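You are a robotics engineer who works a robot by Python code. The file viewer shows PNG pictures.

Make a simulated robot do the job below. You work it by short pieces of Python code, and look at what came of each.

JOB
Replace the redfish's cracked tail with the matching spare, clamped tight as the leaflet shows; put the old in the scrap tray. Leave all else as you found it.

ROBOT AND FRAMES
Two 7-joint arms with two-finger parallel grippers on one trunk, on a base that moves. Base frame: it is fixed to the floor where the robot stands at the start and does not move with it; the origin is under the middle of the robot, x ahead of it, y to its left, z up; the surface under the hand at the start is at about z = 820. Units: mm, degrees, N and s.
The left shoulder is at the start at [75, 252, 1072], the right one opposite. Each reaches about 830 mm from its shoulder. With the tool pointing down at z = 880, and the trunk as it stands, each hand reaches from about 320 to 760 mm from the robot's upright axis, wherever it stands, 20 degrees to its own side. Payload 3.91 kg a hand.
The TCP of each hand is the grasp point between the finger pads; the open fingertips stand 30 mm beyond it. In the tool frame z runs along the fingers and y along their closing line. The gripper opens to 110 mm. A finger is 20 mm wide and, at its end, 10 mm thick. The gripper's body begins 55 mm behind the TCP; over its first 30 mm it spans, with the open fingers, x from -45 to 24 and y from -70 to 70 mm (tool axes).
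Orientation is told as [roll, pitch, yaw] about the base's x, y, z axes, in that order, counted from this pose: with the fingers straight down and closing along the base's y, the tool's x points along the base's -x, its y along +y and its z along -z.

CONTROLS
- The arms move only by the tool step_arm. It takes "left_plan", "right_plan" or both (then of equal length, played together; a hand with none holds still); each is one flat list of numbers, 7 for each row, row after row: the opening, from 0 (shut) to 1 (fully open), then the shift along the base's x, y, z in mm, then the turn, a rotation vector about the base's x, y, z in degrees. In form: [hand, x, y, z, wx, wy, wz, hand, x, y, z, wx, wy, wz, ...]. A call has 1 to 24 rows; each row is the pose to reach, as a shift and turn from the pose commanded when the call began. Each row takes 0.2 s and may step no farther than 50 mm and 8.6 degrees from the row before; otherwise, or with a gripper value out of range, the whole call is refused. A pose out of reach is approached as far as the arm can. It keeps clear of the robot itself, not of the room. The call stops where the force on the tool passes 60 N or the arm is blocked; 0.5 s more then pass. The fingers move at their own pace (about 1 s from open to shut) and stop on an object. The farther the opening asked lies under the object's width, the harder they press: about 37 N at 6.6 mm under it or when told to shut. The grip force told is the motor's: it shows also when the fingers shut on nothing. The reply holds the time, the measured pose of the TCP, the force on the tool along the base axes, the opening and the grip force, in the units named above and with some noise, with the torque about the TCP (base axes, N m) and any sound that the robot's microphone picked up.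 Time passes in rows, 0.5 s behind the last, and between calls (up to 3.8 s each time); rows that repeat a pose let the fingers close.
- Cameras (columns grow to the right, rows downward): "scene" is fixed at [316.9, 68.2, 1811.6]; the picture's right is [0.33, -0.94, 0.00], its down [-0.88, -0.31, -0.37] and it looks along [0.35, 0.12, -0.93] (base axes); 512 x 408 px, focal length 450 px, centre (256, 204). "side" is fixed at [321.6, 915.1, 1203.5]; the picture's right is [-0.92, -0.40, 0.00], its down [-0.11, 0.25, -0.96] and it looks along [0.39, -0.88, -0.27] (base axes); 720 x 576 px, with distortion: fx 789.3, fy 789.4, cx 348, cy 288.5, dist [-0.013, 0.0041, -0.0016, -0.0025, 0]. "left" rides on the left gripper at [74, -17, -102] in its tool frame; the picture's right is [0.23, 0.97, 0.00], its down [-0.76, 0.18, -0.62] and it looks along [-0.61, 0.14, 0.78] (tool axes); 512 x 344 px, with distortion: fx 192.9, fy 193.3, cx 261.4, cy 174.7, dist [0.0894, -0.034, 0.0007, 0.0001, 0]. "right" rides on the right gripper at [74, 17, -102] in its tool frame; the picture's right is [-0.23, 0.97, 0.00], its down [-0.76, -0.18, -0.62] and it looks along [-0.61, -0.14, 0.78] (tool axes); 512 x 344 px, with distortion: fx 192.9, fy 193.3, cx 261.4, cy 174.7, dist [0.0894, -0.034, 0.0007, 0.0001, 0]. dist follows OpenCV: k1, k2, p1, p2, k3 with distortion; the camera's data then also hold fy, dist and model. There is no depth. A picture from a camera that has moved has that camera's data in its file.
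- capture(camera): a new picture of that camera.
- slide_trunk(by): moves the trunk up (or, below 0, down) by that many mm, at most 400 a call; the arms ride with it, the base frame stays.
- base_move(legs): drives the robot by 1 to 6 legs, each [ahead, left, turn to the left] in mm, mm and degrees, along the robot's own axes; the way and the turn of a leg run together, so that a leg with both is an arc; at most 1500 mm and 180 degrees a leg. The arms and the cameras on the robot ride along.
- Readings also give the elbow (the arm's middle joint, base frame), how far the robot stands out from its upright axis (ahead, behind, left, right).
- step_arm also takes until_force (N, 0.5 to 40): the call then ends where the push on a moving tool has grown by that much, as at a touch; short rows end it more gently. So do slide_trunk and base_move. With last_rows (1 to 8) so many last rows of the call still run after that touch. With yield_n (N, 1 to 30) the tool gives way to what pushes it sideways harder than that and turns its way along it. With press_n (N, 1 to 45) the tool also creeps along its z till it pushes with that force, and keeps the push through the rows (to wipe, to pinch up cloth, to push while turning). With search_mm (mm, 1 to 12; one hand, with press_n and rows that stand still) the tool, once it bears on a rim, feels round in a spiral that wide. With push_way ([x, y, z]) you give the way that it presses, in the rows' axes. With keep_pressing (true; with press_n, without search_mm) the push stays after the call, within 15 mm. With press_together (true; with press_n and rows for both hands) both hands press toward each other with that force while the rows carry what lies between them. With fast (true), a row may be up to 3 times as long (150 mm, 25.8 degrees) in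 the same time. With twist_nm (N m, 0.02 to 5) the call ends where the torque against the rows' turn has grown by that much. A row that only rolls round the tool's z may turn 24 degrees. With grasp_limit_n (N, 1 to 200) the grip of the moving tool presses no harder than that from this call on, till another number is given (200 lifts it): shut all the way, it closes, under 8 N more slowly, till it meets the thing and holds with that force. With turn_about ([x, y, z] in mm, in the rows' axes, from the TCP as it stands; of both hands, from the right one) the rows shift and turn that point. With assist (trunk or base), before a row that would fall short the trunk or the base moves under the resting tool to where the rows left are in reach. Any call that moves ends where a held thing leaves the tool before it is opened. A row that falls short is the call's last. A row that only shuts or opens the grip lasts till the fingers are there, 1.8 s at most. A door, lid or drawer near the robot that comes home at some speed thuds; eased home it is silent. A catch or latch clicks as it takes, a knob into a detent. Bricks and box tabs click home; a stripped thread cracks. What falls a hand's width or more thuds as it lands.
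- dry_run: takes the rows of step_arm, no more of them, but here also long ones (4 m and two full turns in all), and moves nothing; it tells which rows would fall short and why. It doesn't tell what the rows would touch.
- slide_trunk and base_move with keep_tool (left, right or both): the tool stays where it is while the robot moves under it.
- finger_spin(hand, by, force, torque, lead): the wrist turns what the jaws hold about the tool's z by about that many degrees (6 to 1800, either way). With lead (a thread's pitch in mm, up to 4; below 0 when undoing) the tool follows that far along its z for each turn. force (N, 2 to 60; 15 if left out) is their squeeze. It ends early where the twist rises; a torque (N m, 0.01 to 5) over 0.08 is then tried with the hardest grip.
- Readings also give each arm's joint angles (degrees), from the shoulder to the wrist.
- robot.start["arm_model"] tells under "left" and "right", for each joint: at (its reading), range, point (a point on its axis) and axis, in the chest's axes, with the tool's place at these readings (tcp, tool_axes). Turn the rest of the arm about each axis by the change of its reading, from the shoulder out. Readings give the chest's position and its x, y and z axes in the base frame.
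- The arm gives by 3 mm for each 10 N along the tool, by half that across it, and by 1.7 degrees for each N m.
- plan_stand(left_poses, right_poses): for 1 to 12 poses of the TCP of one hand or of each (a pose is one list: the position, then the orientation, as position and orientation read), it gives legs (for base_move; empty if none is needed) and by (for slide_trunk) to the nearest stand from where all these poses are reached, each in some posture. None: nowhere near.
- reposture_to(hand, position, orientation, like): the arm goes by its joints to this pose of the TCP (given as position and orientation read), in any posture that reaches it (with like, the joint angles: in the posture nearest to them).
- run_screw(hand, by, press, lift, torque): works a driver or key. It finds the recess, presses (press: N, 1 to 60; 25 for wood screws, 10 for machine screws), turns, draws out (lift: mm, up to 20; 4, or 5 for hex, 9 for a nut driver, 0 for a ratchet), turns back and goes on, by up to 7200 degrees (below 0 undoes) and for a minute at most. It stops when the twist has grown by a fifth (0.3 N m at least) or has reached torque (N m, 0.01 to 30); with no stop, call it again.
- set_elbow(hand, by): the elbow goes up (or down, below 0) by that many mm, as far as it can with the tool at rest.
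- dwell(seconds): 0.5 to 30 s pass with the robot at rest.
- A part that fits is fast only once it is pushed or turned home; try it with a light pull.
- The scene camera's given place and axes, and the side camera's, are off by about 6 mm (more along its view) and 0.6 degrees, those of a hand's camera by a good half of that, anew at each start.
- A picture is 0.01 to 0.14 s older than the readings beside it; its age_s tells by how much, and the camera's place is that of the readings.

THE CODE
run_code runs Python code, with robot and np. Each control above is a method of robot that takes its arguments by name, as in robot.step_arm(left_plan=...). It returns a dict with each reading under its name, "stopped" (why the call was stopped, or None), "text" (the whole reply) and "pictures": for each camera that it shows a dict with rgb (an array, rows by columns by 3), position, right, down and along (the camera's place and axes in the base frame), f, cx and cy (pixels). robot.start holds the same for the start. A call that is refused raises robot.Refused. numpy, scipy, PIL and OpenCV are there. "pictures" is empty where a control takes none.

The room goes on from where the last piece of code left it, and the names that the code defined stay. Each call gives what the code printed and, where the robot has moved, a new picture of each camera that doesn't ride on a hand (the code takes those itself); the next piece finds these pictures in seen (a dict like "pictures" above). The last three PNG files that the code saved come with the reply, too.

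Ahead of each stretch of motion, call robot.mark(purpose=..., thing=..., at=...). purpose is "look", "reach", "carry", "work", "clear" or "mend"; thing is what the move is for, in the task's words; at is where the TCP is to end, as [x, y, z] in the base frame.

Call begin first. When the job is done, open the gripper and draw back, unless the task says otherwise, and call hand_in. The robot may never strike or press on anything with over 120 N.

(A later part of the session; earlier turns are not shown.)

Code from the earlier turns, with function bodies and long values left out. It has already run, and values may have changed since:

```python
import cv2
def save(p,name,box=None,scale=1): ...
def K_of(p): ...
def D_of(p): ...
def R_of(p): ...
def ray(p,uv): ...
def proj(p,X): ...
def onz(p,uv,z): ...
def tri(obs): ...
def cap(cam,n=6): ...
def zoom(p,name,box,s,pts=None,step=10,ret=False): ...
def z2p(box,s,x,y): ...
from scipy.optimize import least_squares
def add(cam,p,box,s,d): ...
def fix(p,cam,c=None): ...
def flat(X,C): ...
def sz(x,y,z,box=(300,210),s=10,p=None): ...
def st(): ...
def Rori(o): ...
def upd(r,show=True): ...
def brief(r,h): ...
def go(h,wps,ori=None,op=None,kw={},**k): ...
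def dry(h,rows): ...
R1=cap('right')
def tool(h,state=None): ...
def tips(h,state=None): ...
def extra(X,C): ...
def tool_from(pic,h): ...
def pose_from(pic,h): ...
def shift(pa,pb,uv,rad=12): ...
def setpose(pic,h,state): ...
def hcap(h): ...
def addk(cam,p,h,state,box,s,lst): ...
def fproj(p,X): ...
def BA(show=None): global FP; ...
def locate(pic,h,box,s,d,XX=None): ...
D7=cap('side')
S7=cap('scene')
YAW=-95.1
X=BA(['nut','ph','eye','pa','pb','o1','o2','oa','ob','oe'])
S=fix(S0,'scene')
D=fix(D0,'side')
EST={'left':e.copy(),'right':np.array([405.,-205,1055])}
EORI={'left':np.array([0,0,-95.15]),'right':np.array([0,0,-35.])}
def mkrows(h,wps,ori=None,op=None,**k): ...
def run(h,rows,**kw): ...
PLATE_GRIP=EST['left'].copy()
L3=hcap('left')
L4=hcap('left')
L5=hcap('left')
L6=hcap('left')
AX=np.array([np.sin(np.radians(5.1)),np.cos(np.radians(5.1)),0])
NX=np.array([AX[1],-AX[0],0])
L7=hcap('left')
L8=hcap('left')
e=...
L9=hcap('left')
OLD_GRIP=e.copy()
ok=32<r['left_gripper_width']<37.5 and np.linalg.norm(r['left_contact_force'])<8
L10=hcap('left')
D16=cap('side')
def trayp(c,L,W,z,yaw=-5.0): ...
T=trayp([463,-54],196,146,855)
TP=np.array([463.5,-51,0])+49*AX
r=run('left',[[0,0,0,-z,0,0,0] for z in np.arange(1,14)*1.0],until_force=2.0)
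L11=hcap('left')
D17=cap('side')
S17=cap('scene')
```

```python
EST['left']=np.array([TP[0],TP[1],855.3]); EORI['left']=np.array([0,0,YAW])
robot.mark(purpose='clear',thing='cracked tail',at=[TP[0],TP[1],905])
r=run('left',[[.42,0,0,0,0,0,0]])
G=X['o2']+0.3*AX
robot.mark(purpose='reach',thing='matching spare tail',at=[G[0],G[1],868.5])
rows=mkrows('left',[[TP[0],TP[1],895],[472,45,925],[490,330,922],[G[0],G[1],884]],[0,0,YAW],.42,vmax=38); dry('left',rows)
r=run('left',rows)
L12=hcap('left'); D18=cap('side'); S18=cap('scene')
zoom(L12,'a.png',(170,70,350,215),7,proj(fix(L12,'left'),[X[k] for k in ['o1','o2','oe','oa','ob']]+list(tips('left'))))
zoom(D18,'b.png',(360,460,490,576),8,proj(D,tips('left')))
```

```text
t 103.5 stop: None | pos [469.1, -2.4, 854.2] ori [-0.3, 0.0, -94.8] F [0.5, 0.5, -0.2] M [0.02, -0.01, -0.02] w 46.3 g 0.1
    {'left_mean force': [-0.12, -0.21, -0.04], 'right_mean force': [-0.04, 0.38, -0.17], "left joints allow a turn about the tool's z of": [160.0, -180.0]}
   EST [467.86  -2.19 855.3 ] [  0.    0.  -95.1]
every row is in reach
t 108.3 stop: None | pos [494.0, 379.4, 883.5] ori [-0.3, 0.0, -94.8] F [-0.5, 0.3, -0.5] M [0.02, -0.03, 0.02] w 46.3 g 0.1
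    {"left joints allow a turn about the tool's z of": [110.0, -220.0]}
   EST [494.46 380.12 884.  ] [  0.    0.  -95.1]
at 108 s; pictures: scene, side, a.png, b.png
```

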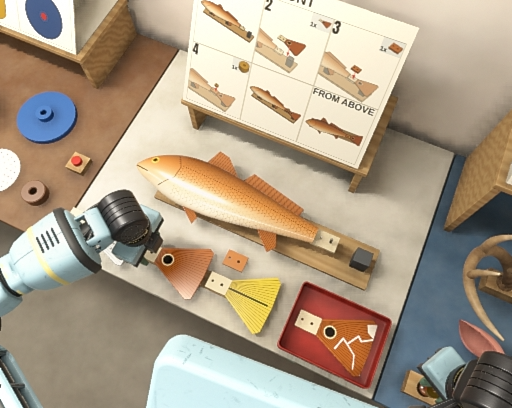

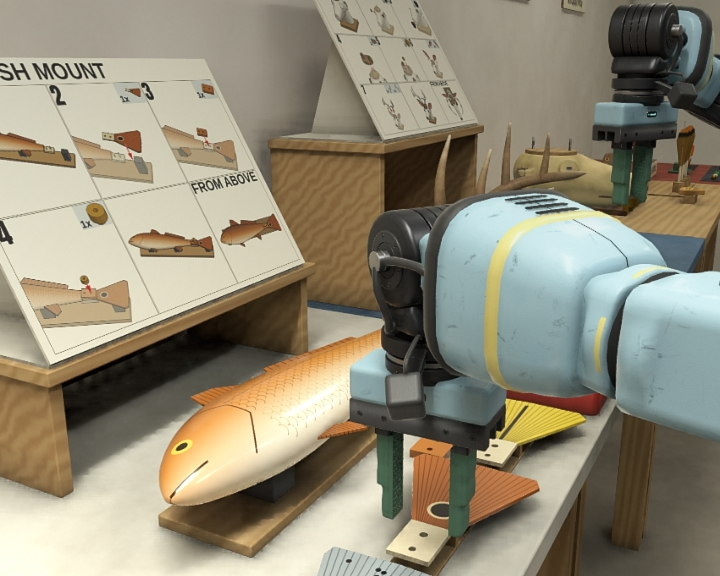

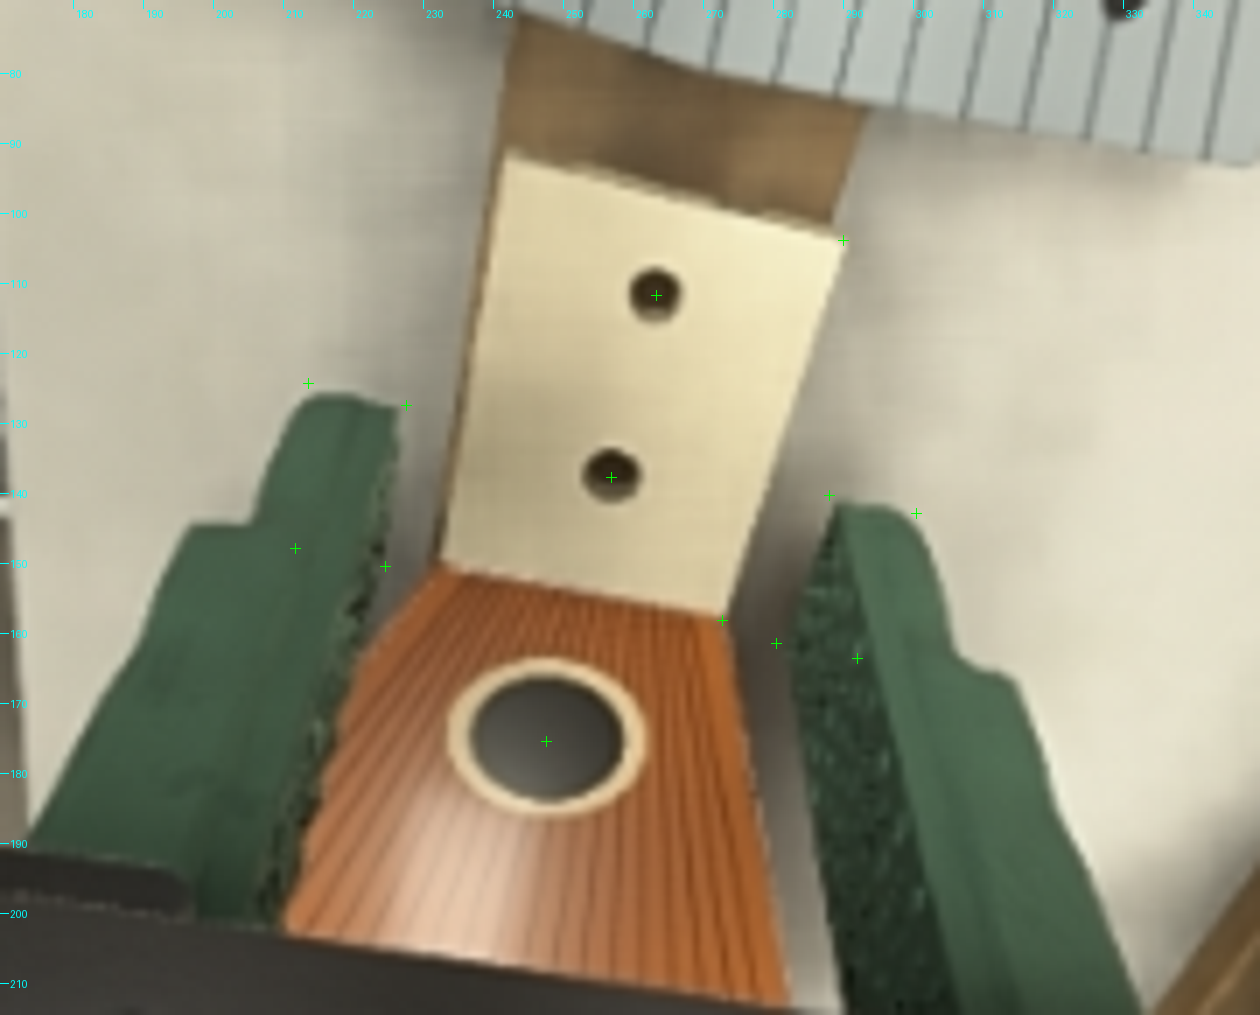

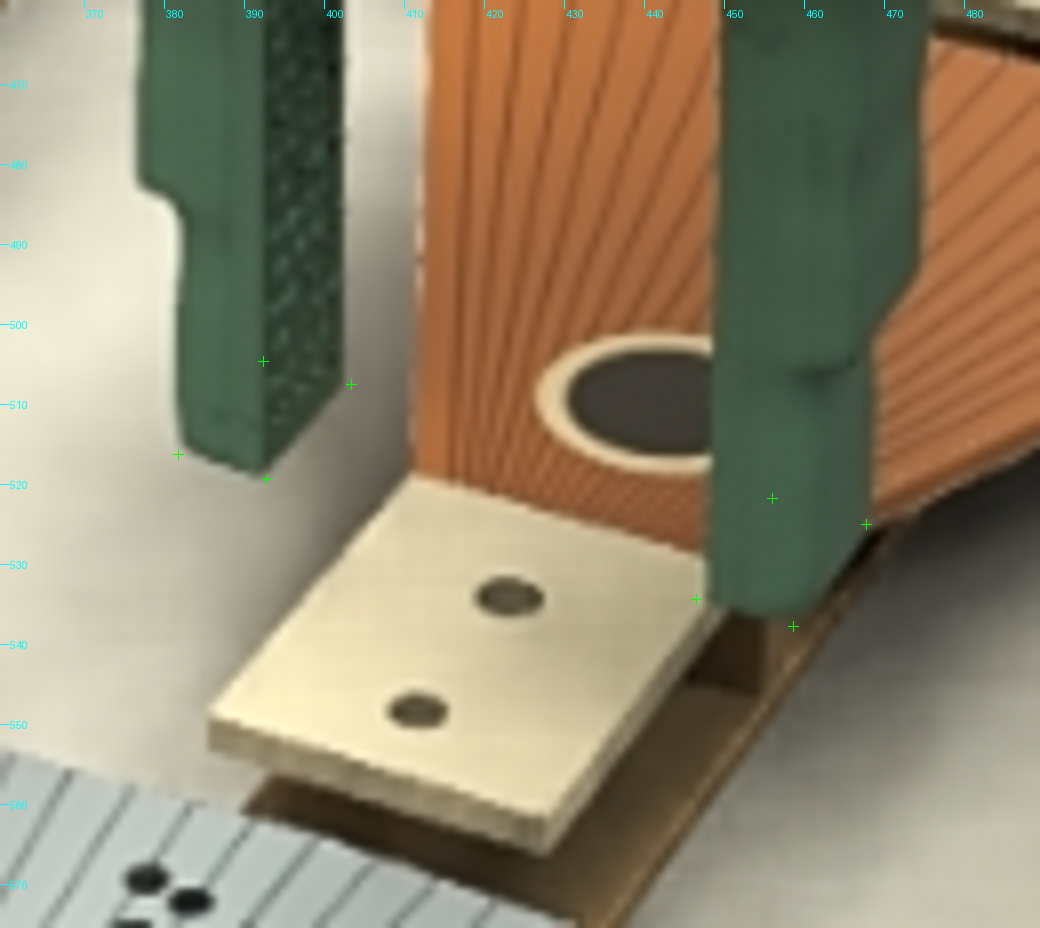

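```python
e=locate(L12,'left',(170,70),7,dict(o1=(655,295),o2=(612,476),oe=(548,738),oa=(847,241),ob=(727,618)))
EST['left']=e.copy()
r=go('left',[[G[0],G[1],868.6]],[0,0,YAW],.375,vmax=7)
L13=hcap('left'); D19=cap('side')
zoom(L13,'a.png',(170,70,350,215),7,proj(fix(L13,'left'),[X[k] for k in ['o1','o2','oe','oa','ob']]+list(tips('left'))))
zoom(D19,'b.png',(360,480,490,576),8,proj(D,tips('left')))
```

```text
true TCP [493.78 379.47 884.06] delta [-0.22  0.07  0.56] tipmid [493.62 379.49 854.06] res [ 1.5 -0.1  0.8  0.1  0.4  0.8 -1.2 -0.8 -1.5  0.2 -0.1  0.   0.2]
t 109.4 stop: None | pos [496.9, 380.2, 868.3] ori [-0.3, -0.1, -94.8] F [-0.7, -0.5, -0.1] M [-0.02, -0.01, 0.0] w 40.6 g 0.1
    {"left joints allow a turn about the tool's z of": [110.0, -230.0]}
   EST [494.46 380.12 868.6 ] [  0.    0.  -95.1]
at 109 s; pictures: scene, side, a.png, b.png
```

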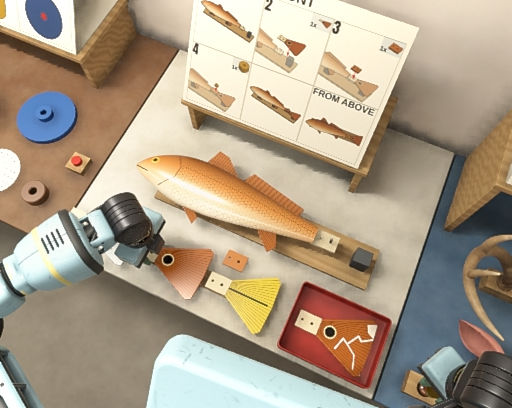

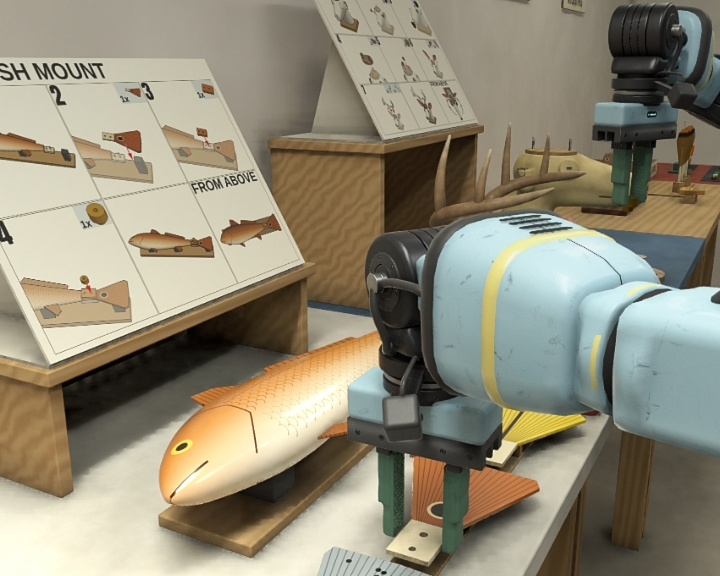

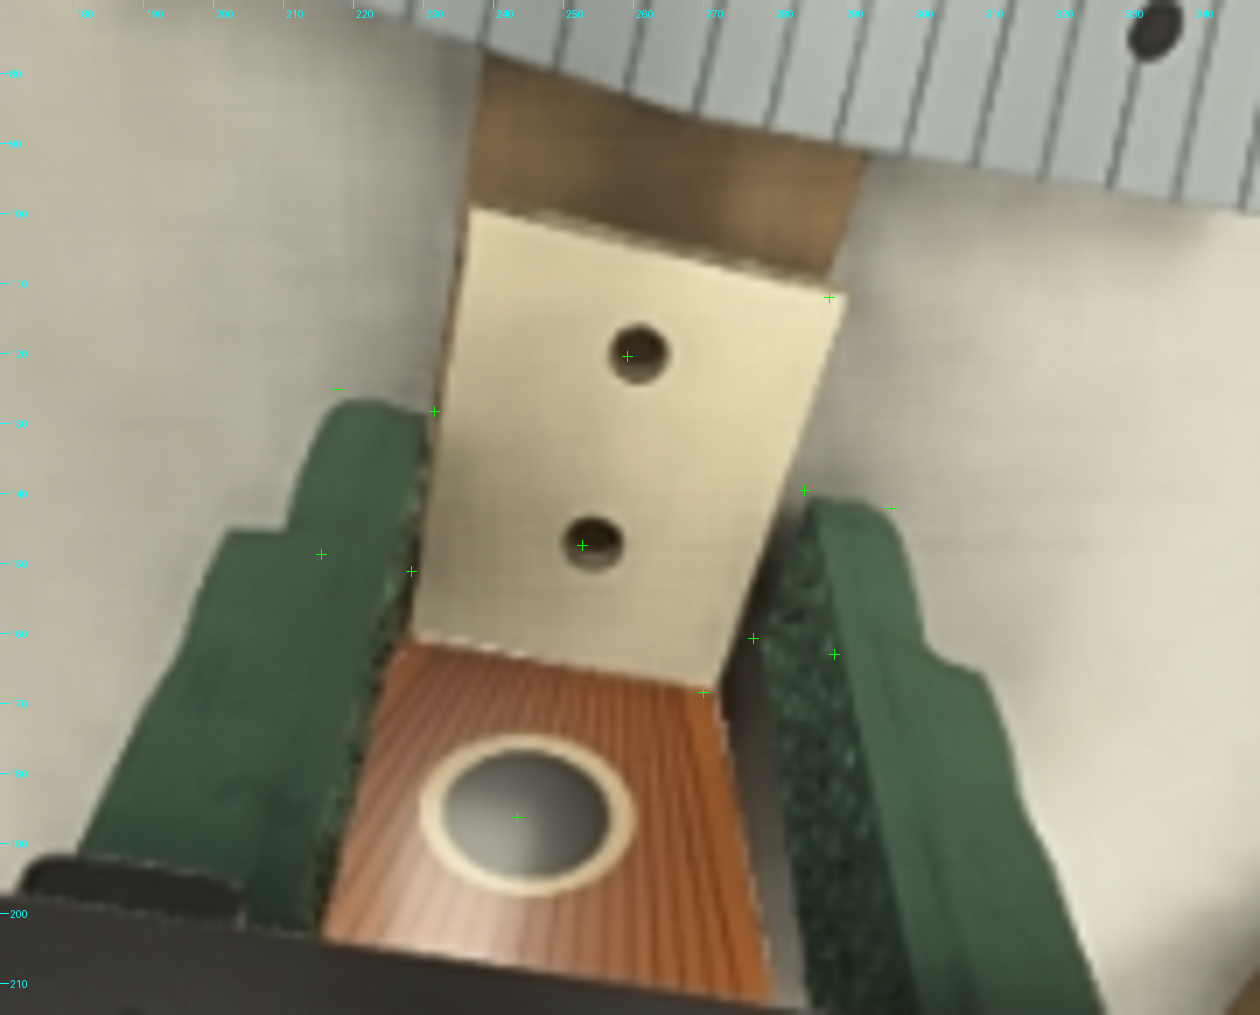

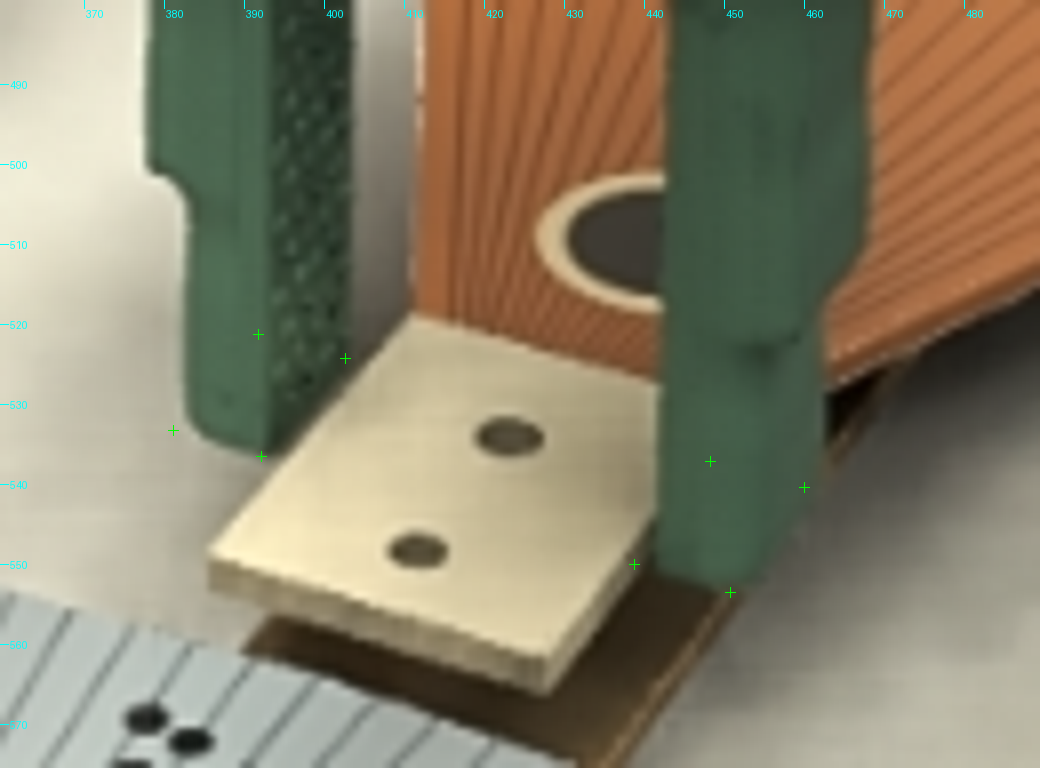

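```python
e=locate(L13,'left',(170,70),7,dict(o1=(639,354),o2=(593,543),oe=(527,815),oa=(848,296),ob=(718,688)))
EST['left']=e.copy()
r=run('left',[[.37,-1.0,0,0,0,0,0],[0,-1.0,0,0,0,0,0],[0,-1.0,0,0,0,0,0]],grasp_limit_n=35)
L14=hcap('left')
ok=33<r['left_gripper_width']<37.5 and np.linalg.norm(r['left_contact_force'])<8
if ok:
    robot.mark(purpose='carry',thing='matching spare tail',at=list(OLD_GRIP))
    p=EST['left']
    rows=mkrows('left',[p+[0,0,25],[500,345,940],[575,160,966],[630,26,960],[OLD_GRIP[0],OLD_GRIP[1],946]],[0,0,YAW],0,vmax=30); print(len(rows)); dry('left',rows)
    r=run('left',rows)
L15=hcap('left'); D20=cap('side')
zoom(L14,'a.png',(170,70,350,215),5)
zoom(L15,'b.png',(170,70,350,215),5)
zoom(D20,'c.png',(370,255,500,355),9)
```

```text
true TCP [495.52 379.63 868.26] delta [-1.38 -0.57 -0.04] tipmid [495.36 379.6  838.26] res [ 1.3 -0.5  1.   0.1  0.6  0.1 -1.6 -0.8 -1.3  1.3 -0.5 -0.2 -0. ]
t 110.4 stop: None | pos [493.8, 379.7, 867.5] ori [-0.3, -0.1, -94.8] F [0.5, -0.1, -0.3] M [0.0, 0.01, 0.01] w 35.2 g 36.6
    {'left_mean force': [-0.29, 0.31, 0.42], 'right_mean force': [-0.05, 0.35, -0.37], "left joints allow a turn about the tool's z of": [110.0, -220.0]}
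   EST [494.52 379.63 868.26] [  0.    0.  -95.1]
24
every row is in reach
t 115.5 stop: None | pos [635.1, 13.9, 944.6] ori [-0.3, 0.0, -94.8] F [0.4, -1.0, -0.1] M [0.06, -0.03, -0.01] w 35.2 g 36.9
    {"left joints allow a turn about the tool's z of": [120.0, -220.0]}
   EST [634.42  15.1  946.  ] [  0.    0.  -95.1]
at 116 s; pictures: scene, side, a.png, b.png, c.png
```

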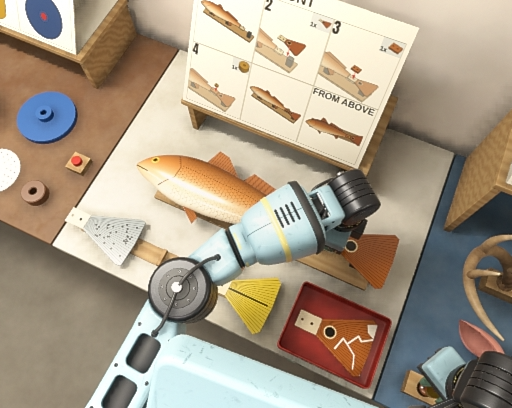

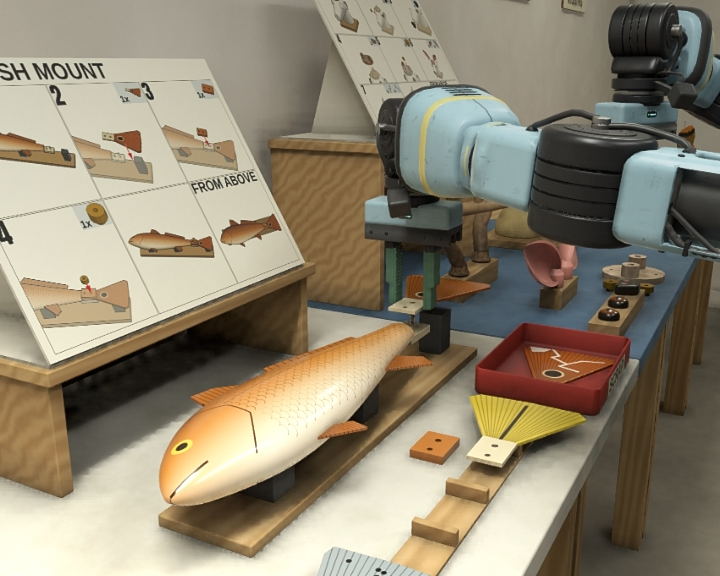

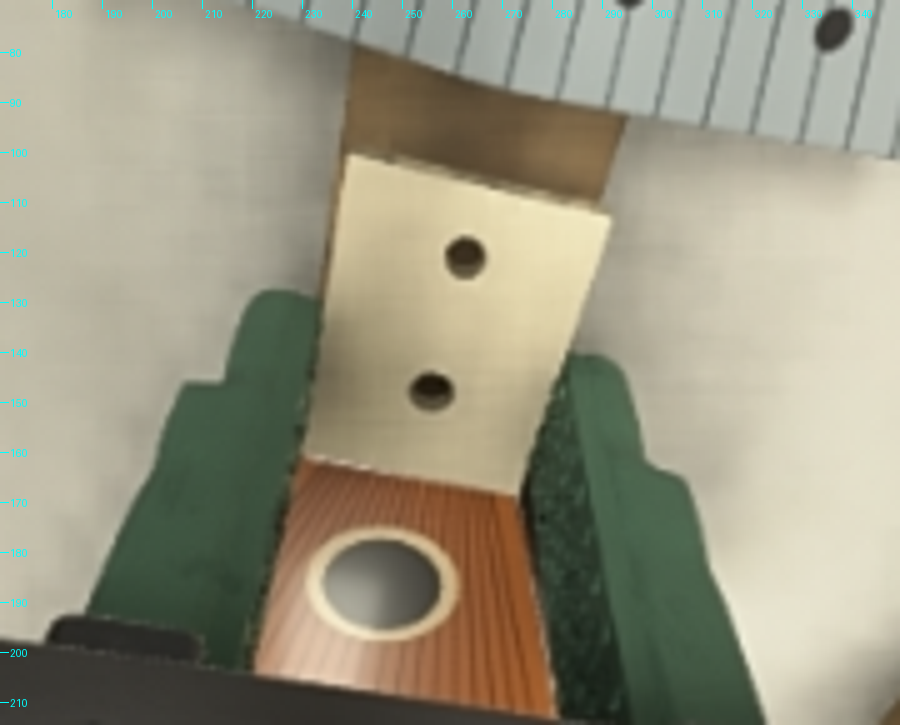

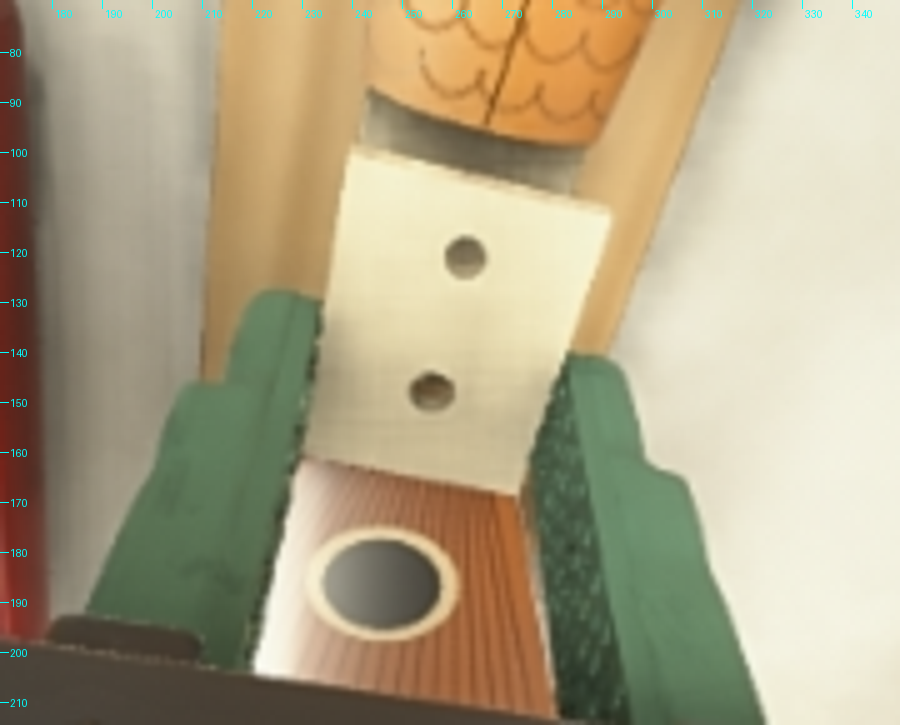

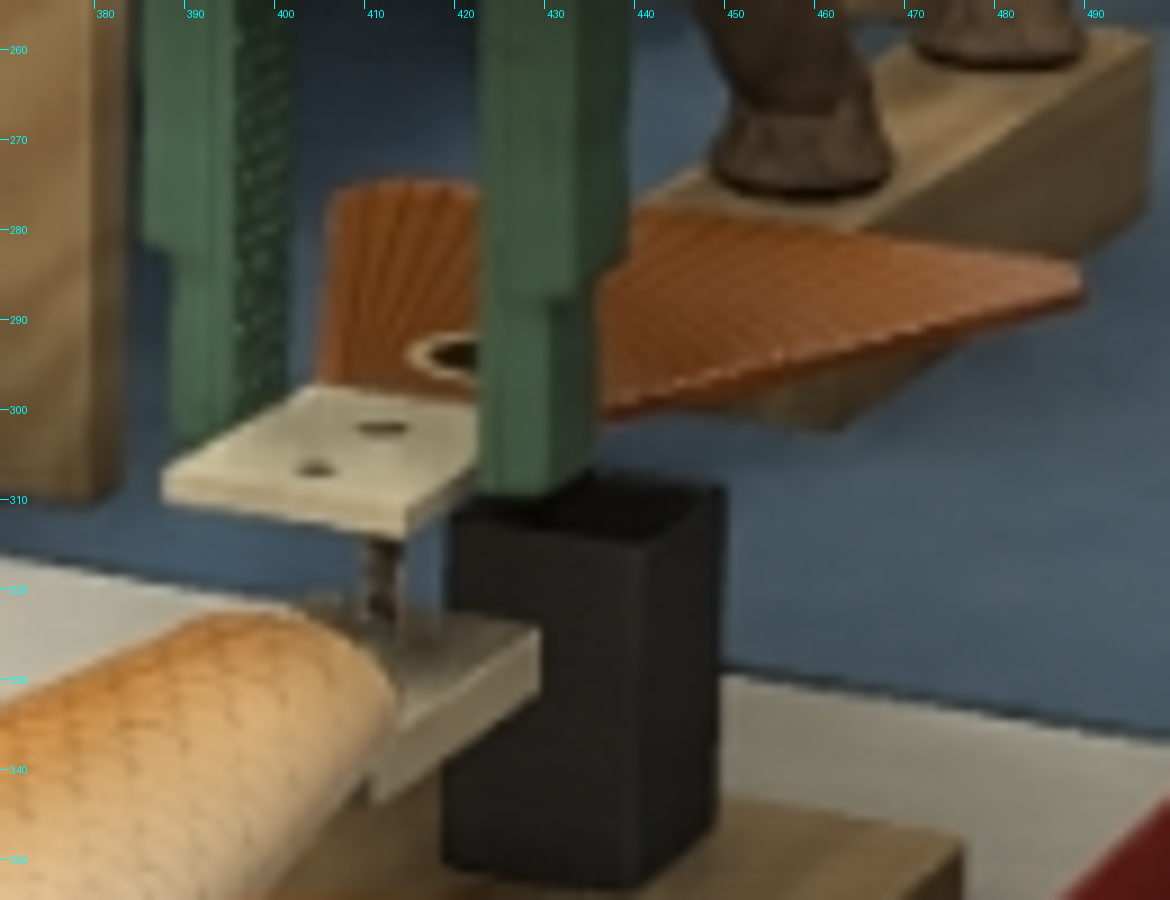

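```python
def gray(p): 
    g=cv2.cvtColor(p['rgb'],cv2.COLOR_RGB2GRAY).astype(np.float32); return g-cv2.GaussianBlur(g,(0,0),4)
from scipy.ndimage import map_coordinates
def surf(s,t): # s along the axis from the stud, t across
    hw=18+(s-34)*0.2; hh=12+(s-34)*0.085
    return np.array([634.45,14.6,0])+np.outer(s,AX)+np.outer(t,NX)+np.outer(890+hh*np.sqrt(np.clip(1-(t/hw)**2,0,1)),[0,0,1])
ss,tt=np.meshgrid(np.arange(38,84,.5),np.arange(-13,13.1,.5)); SP=surf(ss.ravel(),tt.ravel())
def campose(pic,h,tcp,ori=None):
    q=dict(pic); s={h+'_position':tcp,h+'_orientation':ori if ori is not None else pic['state'][h+'_orientation']}
    return fix(setpose(q,h,s),h)
def samp(g,q):
    uv=proj(q,SP); v=map_coordinates(g,[uv[:,1],uv[:,0]],order=1,mode='nearest'); return (v-v.mean())/v.std()
def reg(ref,reftcp,pic,guess,h='left',ori=[-0.3,0,-94.8]):
    x=np.array(guess,float)
    for sg in (2,1,.5):
        a=samp(cv2.GaussianBlur(gray(ref),(0,0),sg),campose(ref,h,reftcp,ori)); g=cv2.GaussianBlur(gray(pic),(0,0),sg*.85)
        o=least_squares(lambda d: samp(g,campose(pic,h,x+d-10,ori))-a,np.full(3,10.),diff_step=1e-2); x=x+o.x-10
    return x,round(1-o.cost/len(a),3)
print('L8',reg(L9,OLD_GRIP,L8,OLD_GRIP)); print('L7',reg(L9,OLD_GRIP,L7,[634.5,13.9,932.6]))
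print('L10',reg(L9,OLD_GRIP,L10,OLD_GRIP+[0,0,31])); print('L15',reg(L9,OLD_GRIP,L15,EST['left']))
print('L3',reg(L9,OLD_GRIP,L3,PLATE_GRIP)); print('L4',reg(L9,OLD_GRIP,L4,PLATE_GRIP+[0,0,26]))
def blob(pic,uv,rad=7):
    g=cv2.cvtColor(pic['rgb'],cv2.COLOR_RGB2GRAY).astype(float); c=np.array(uv,float)
    for it in range(3):
        pts=[]
        for a in np.linspace(0,2*np.pi,32,endpoint=False):
            rr=np.arange(2,rad,.1); v=map_coordinates(g,[c[1]+rr*np.sin(a),c[0]+rr*np.cos(a)],order=3); i=np.argmax(np.gradient(v)); pts.append(c+rr[i]*np.array([np.cos(a),np.sin(a)]))
        el=cv2.fitEllipse(np.array(pts,np.float32)); c=np.array(el[0])
    return c,np.round(el[1],1)
for pic in (L10,L11,L14,L15): print(blob(pic,(255.7,147.4)),blob(pic,(262.6,120.6)))
```

```text
L8 (array([634.14,  15.6 , 919.71]), np.float32(0.972))
L7 (array([634.26,  14.51, 933.13]), np.float32(0.977))
L10 (array([633.86,  15.3 , 950.53]), np.float32(0.935))
L15 (array([634.07,  15.87, 946.11]), np.float32(0.946))
L3 (array([635.09,  23.5 , 924.8 ]), np.float32(0.953))
L4 (array([635.52,  24.19, 950.92]), np.float32(0.93))
(array([255.88, 147.36]), array([8. , 8.7])) (array([262.62, 120.44]), array([8.2, 8.3]))
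(array([255.93, 147.36]), array([7.8, 8.9])) (array([262.66, 120.47]), array([8.1, 8.2]))
(array([255.87, 148.03]), array([7.5, 9. ])) (array([262.58, 121.17]), array([8. , 8.5]))
(array([255.94, 148.07]), array([7.7, 9.1])) (array([262.58, 121.15]), array([8.2, 8.6]))
at 116 s; pictures: none, as the robot has not moved
```

```python
zs=[2,4,5.5,7,8.5,10.5,13,16,18.5,20.5,22,23,24,25,26,27,28,29,30]
E0=EST['left'].copy()
r=run('left',[[0,0.05,-.55,-z,0,0,0] for z in zs],until_force=3.0)
L16=hcap('left'); D21=cap('side')
print(reg(L9,OLD_GRIP,L16,r['left_position']))
zoom(L16,'a.png',(170,70,350,215),6)
zoom(D21,'b.png',(370,270,500,355),9)
```

```text
t 117.3 stop: stopped in row 6 (left hand): the force on the tool changed by as much as was asked; the commanded pose now lies on the row's line, as far along as the tool got | pos [635.5, 15.0, 938.0] ori [-0.3, 0.0, -94.8] F [0.5, 0.0, 0.5] M [0.04, 0.02, 0.01] w 35.2 g 37.0
    {"left joints allow a turn about the tool's z of": [120.0, -220.0], 'stopped in row 6 (left hand)': "the force on the tool changed by as much as was asked; the commanded pose now lies on the row's line, as far along as the tool got"}
   (EST from reading)
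   EST [635.5  15.  938. ] [ -0.3   0.  -94.8]
(array([634.14,  16.99, 940.13]), np.float32(0.954))
at 117 s; pictures: scene, side, a.png, b.png
```

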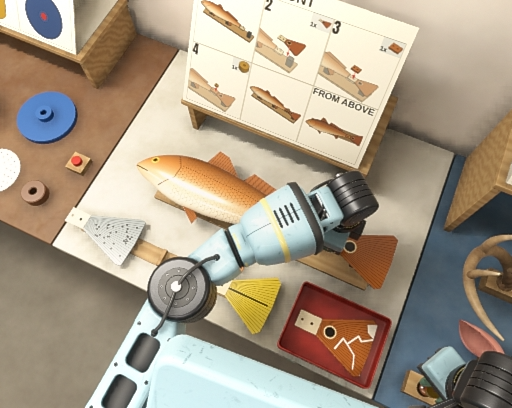

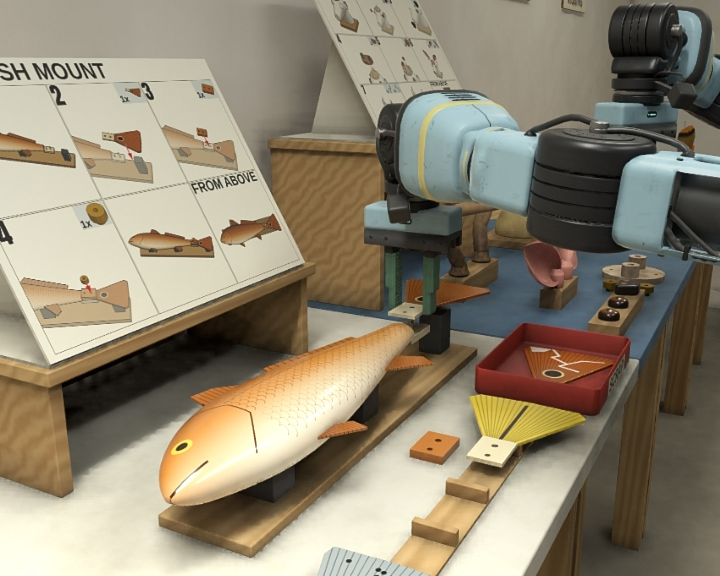

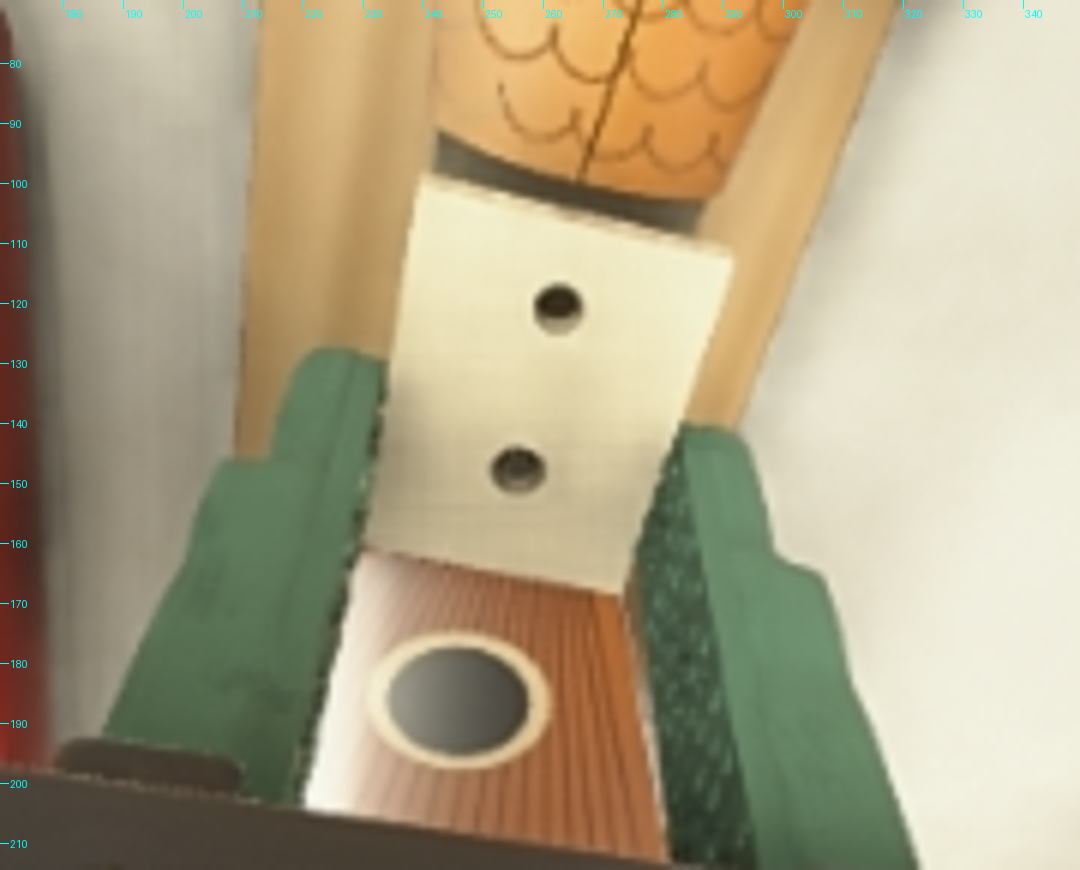

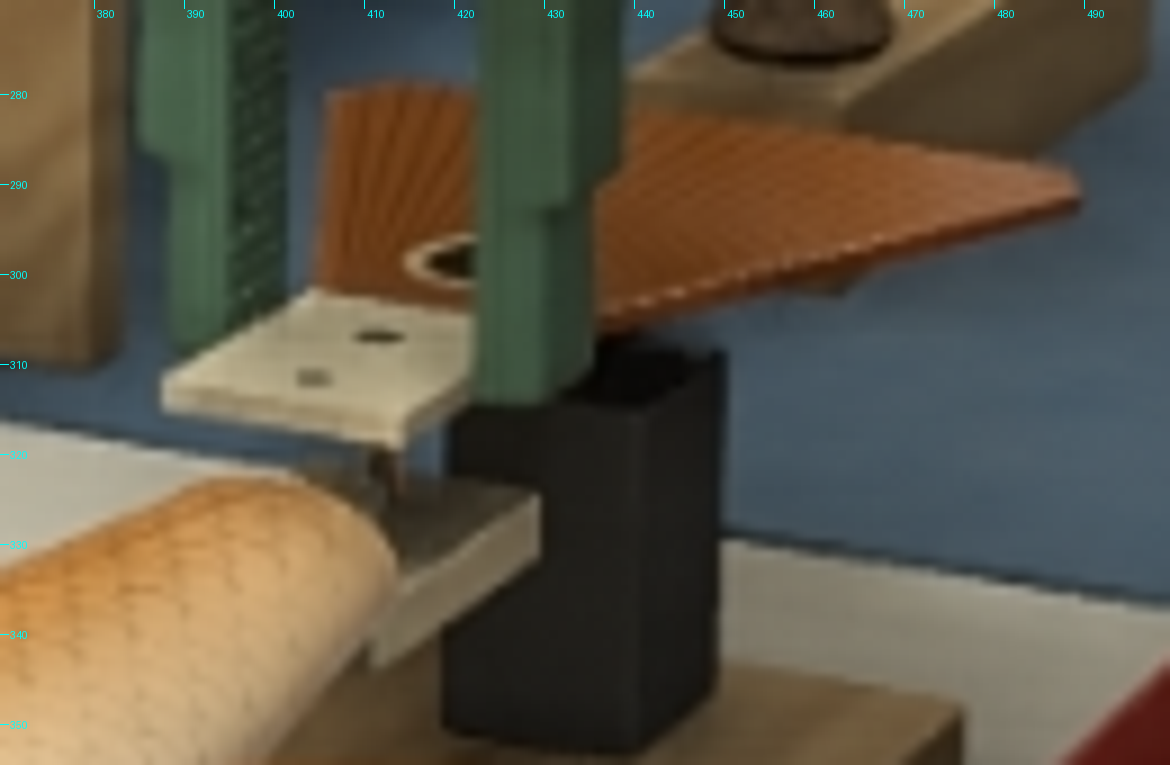

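```python
rows=[[0,0,-.9,.3,0,0,0],[0,0,-1.6,0,0,0,0]]+[[0,0,-1.6,-z,0,0,0] for z in [1,2,3.5,5.5,8,10.5,13,15,16.5,18,19,20,21,22,23,24]]
r=run('left',rows,until_force=3.0)
L17=hcap('left'); D22=cap('side')
print(reg(L9,OLD_GRIP,L17,r['left_position']))
zoom(L17,'a.png',(170,70,350,215),6)
zoom(D22,'b.png',(370,270,500,355),9)
```

```text
t 121.5 stop: stopped in row 18 (left hand): the force on the tool changed by as much as was asked; the commanded pose now lies on the row's line, as far along as the tool got | pos [634.4, 12.5, 917.9] ori [-0.3, 0.0, -94.8] F [0.0, -0.4, 0.0] M [0.04, -0.04, 0.01] w 35.2 g 37.3
    {"left joints allow a turn about the tool's z of": [120.0, -220.0], 'stopped in row 18 (left hand)': "the force on the tool changed by as much as was asked; the commanded pose now lies on the row's line, as far along as the tool got"}
   (EST from reading)
   EST [634.4  12.5 917.9] [ -0.3   0.  -94.8]
(array([633.8 ,  14.61, 919.34]), np.float32(0.977))
at 121 s; pictures: scene, side, a.png, b.png
```

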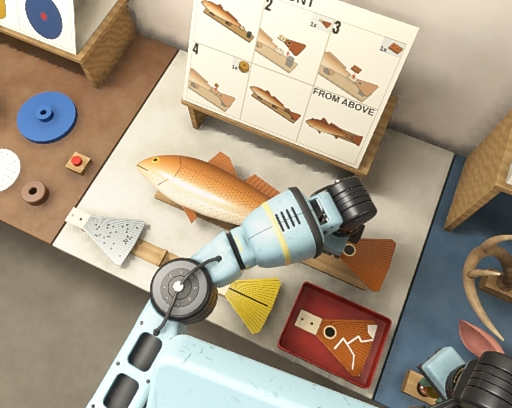

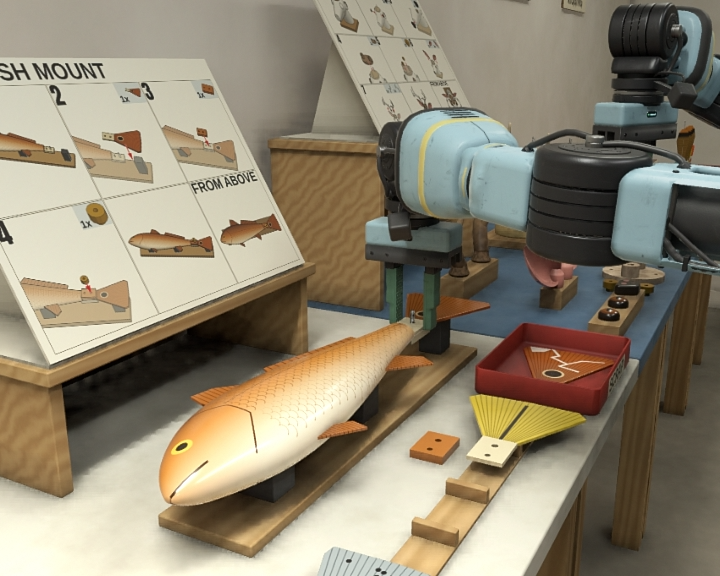

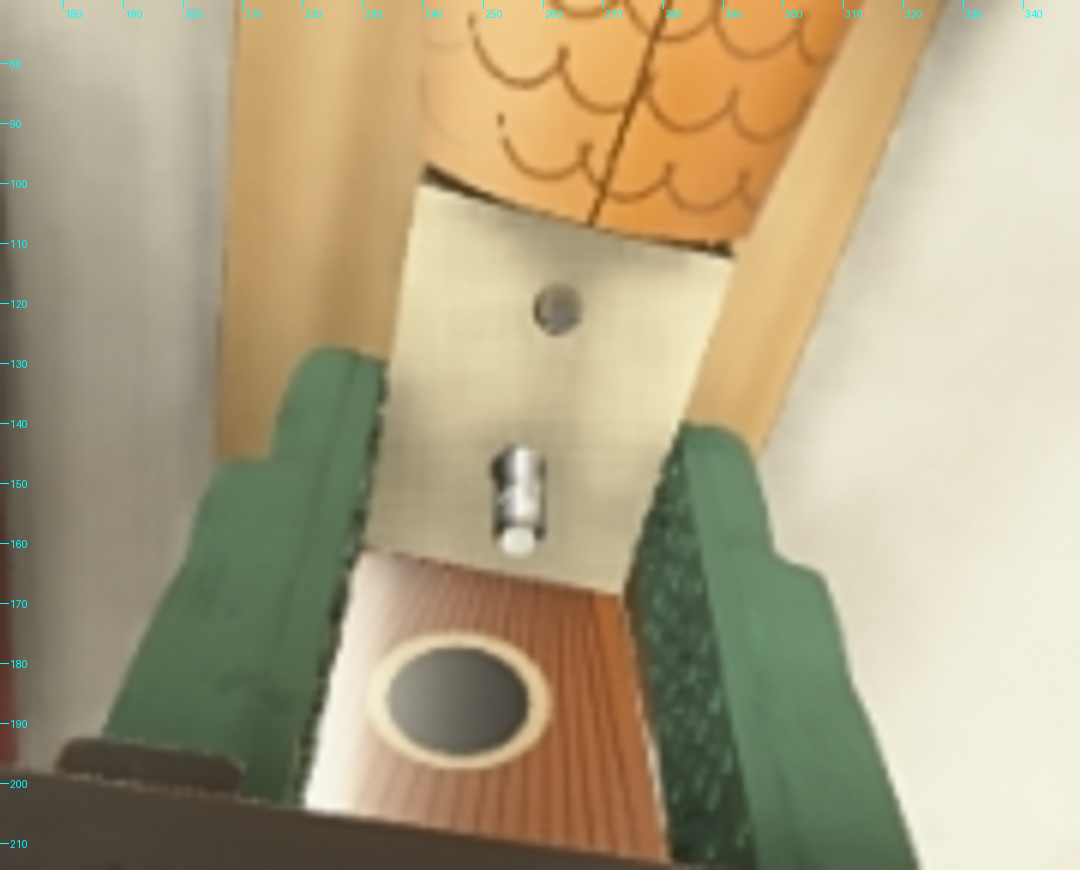

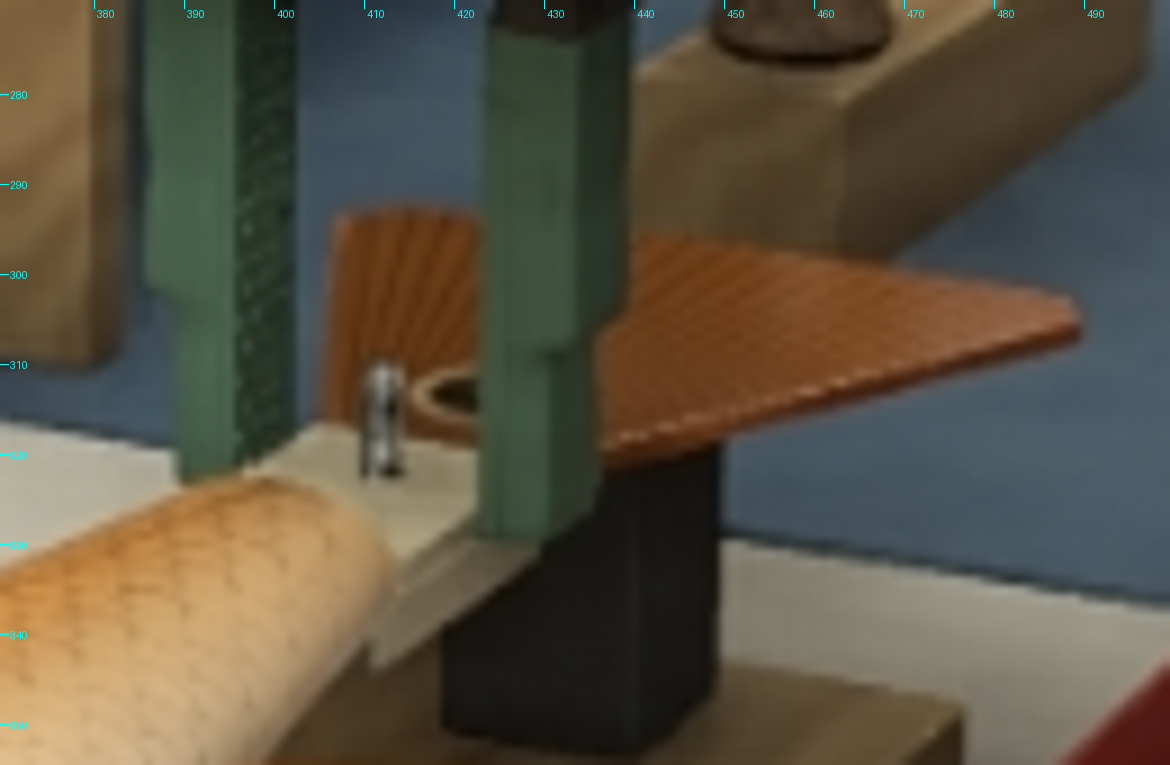

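```python
EST['left']=np.array([634.0,14.3,919.2]); EORI['left']=np.array([0,0,YAW])
robot.mark(purpose='clear',thing='matching spare tail',at=[634,14.3,950])
r=run('left',[[.42,0,0,0,0,0,0]])
robot.mark(purpose='reach',thing='clamp plate',at=[542.5,200.2,852])
r=go('left',[[634,14.3,942],[596,90,960],[546,191,928],[542.5,200.2,893],[542.5,200.2,855]],[0,0,YAW],.42,vmax=32)
L18=hcap('left'); D23=cap('side'); S23=cap('scene')
e=locate(L5,'left',(130,30),4,dict(y1=(94,307),y2=(111,443),ys=(121,525),ya=(230,267),yb=(233,544)))
for pic in (L4,L5,L6,L18): print(blob(pic,(253.5,159 if pic is not L18 else 157)),blob(pic,(259.7,134 if pic is not L18 else 132.5)))
zoom(L18,'a.png',(130,30,400,215),4)
zoom(D23,'b.png',(380,390,500,480),8)
zoom(S23,'c.png',(300,210,410,300),8)
```

```text
t 122.0 stop: None | pos [634.4, 12.4, 917.9] ori [-0.3, 0.0, -94.8] F [-0.5, -0.3, 0.8] M [0.01, 0.01, 0.0] w 46.2 g 0.0
    {'left_mean force': [0.2, -0.02, 0.36], 'right_mean force': [-0.23, 0.26, -0.26], "left joints allow a turn about the tool's z of": [120.0, -220.0]}
   EST [634.   14.3 919.2] [  0.    0.  -95.1]
t 126.0 stop: None | pos [543.4, 199.7, 852.5] ori [-0.3, 0.0, -94.8] F [0.5, 0.2, -0.2] M [0.0, -0.03, -0.06] w 46.2 g 0.1
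    {"left joints allow a turn about the tool's z of": [130.0, -210.0]}
   EST [542.5 200.2 855. ] [  0.    0.  -95.1]
true TCP [543.14 200.31 852.07] delta [0.24 0.01 0.47] tipmid [542.98 200.28 822.07] res [ 0.9  0.8  2.   0.   1.6  2.  -3.2 -2.3 -0.8  0.   0.1  0.   0.2]
(array([253.47, 159.57]), array([6.9, 8.5])) (array([259.68, 134.84]), array([6.6, 8.4]))
(array([253.48, 159.59]), array([6.7, 8.6])) (array([259.67, 134.41]), array([7.6, 8.1]))
(array([253.46, 159.58]), array([6.7, 8.6])) (array([259.61, 134.41]), array([7.5, 8.2]))
(array([252.99, 157.38]), array([7.3, 8.5])) (array([259.15, 132.38]), array([7.8, 7.9]))
at 126 s; pictures: scene, side, a.png, b.png, c.png
```

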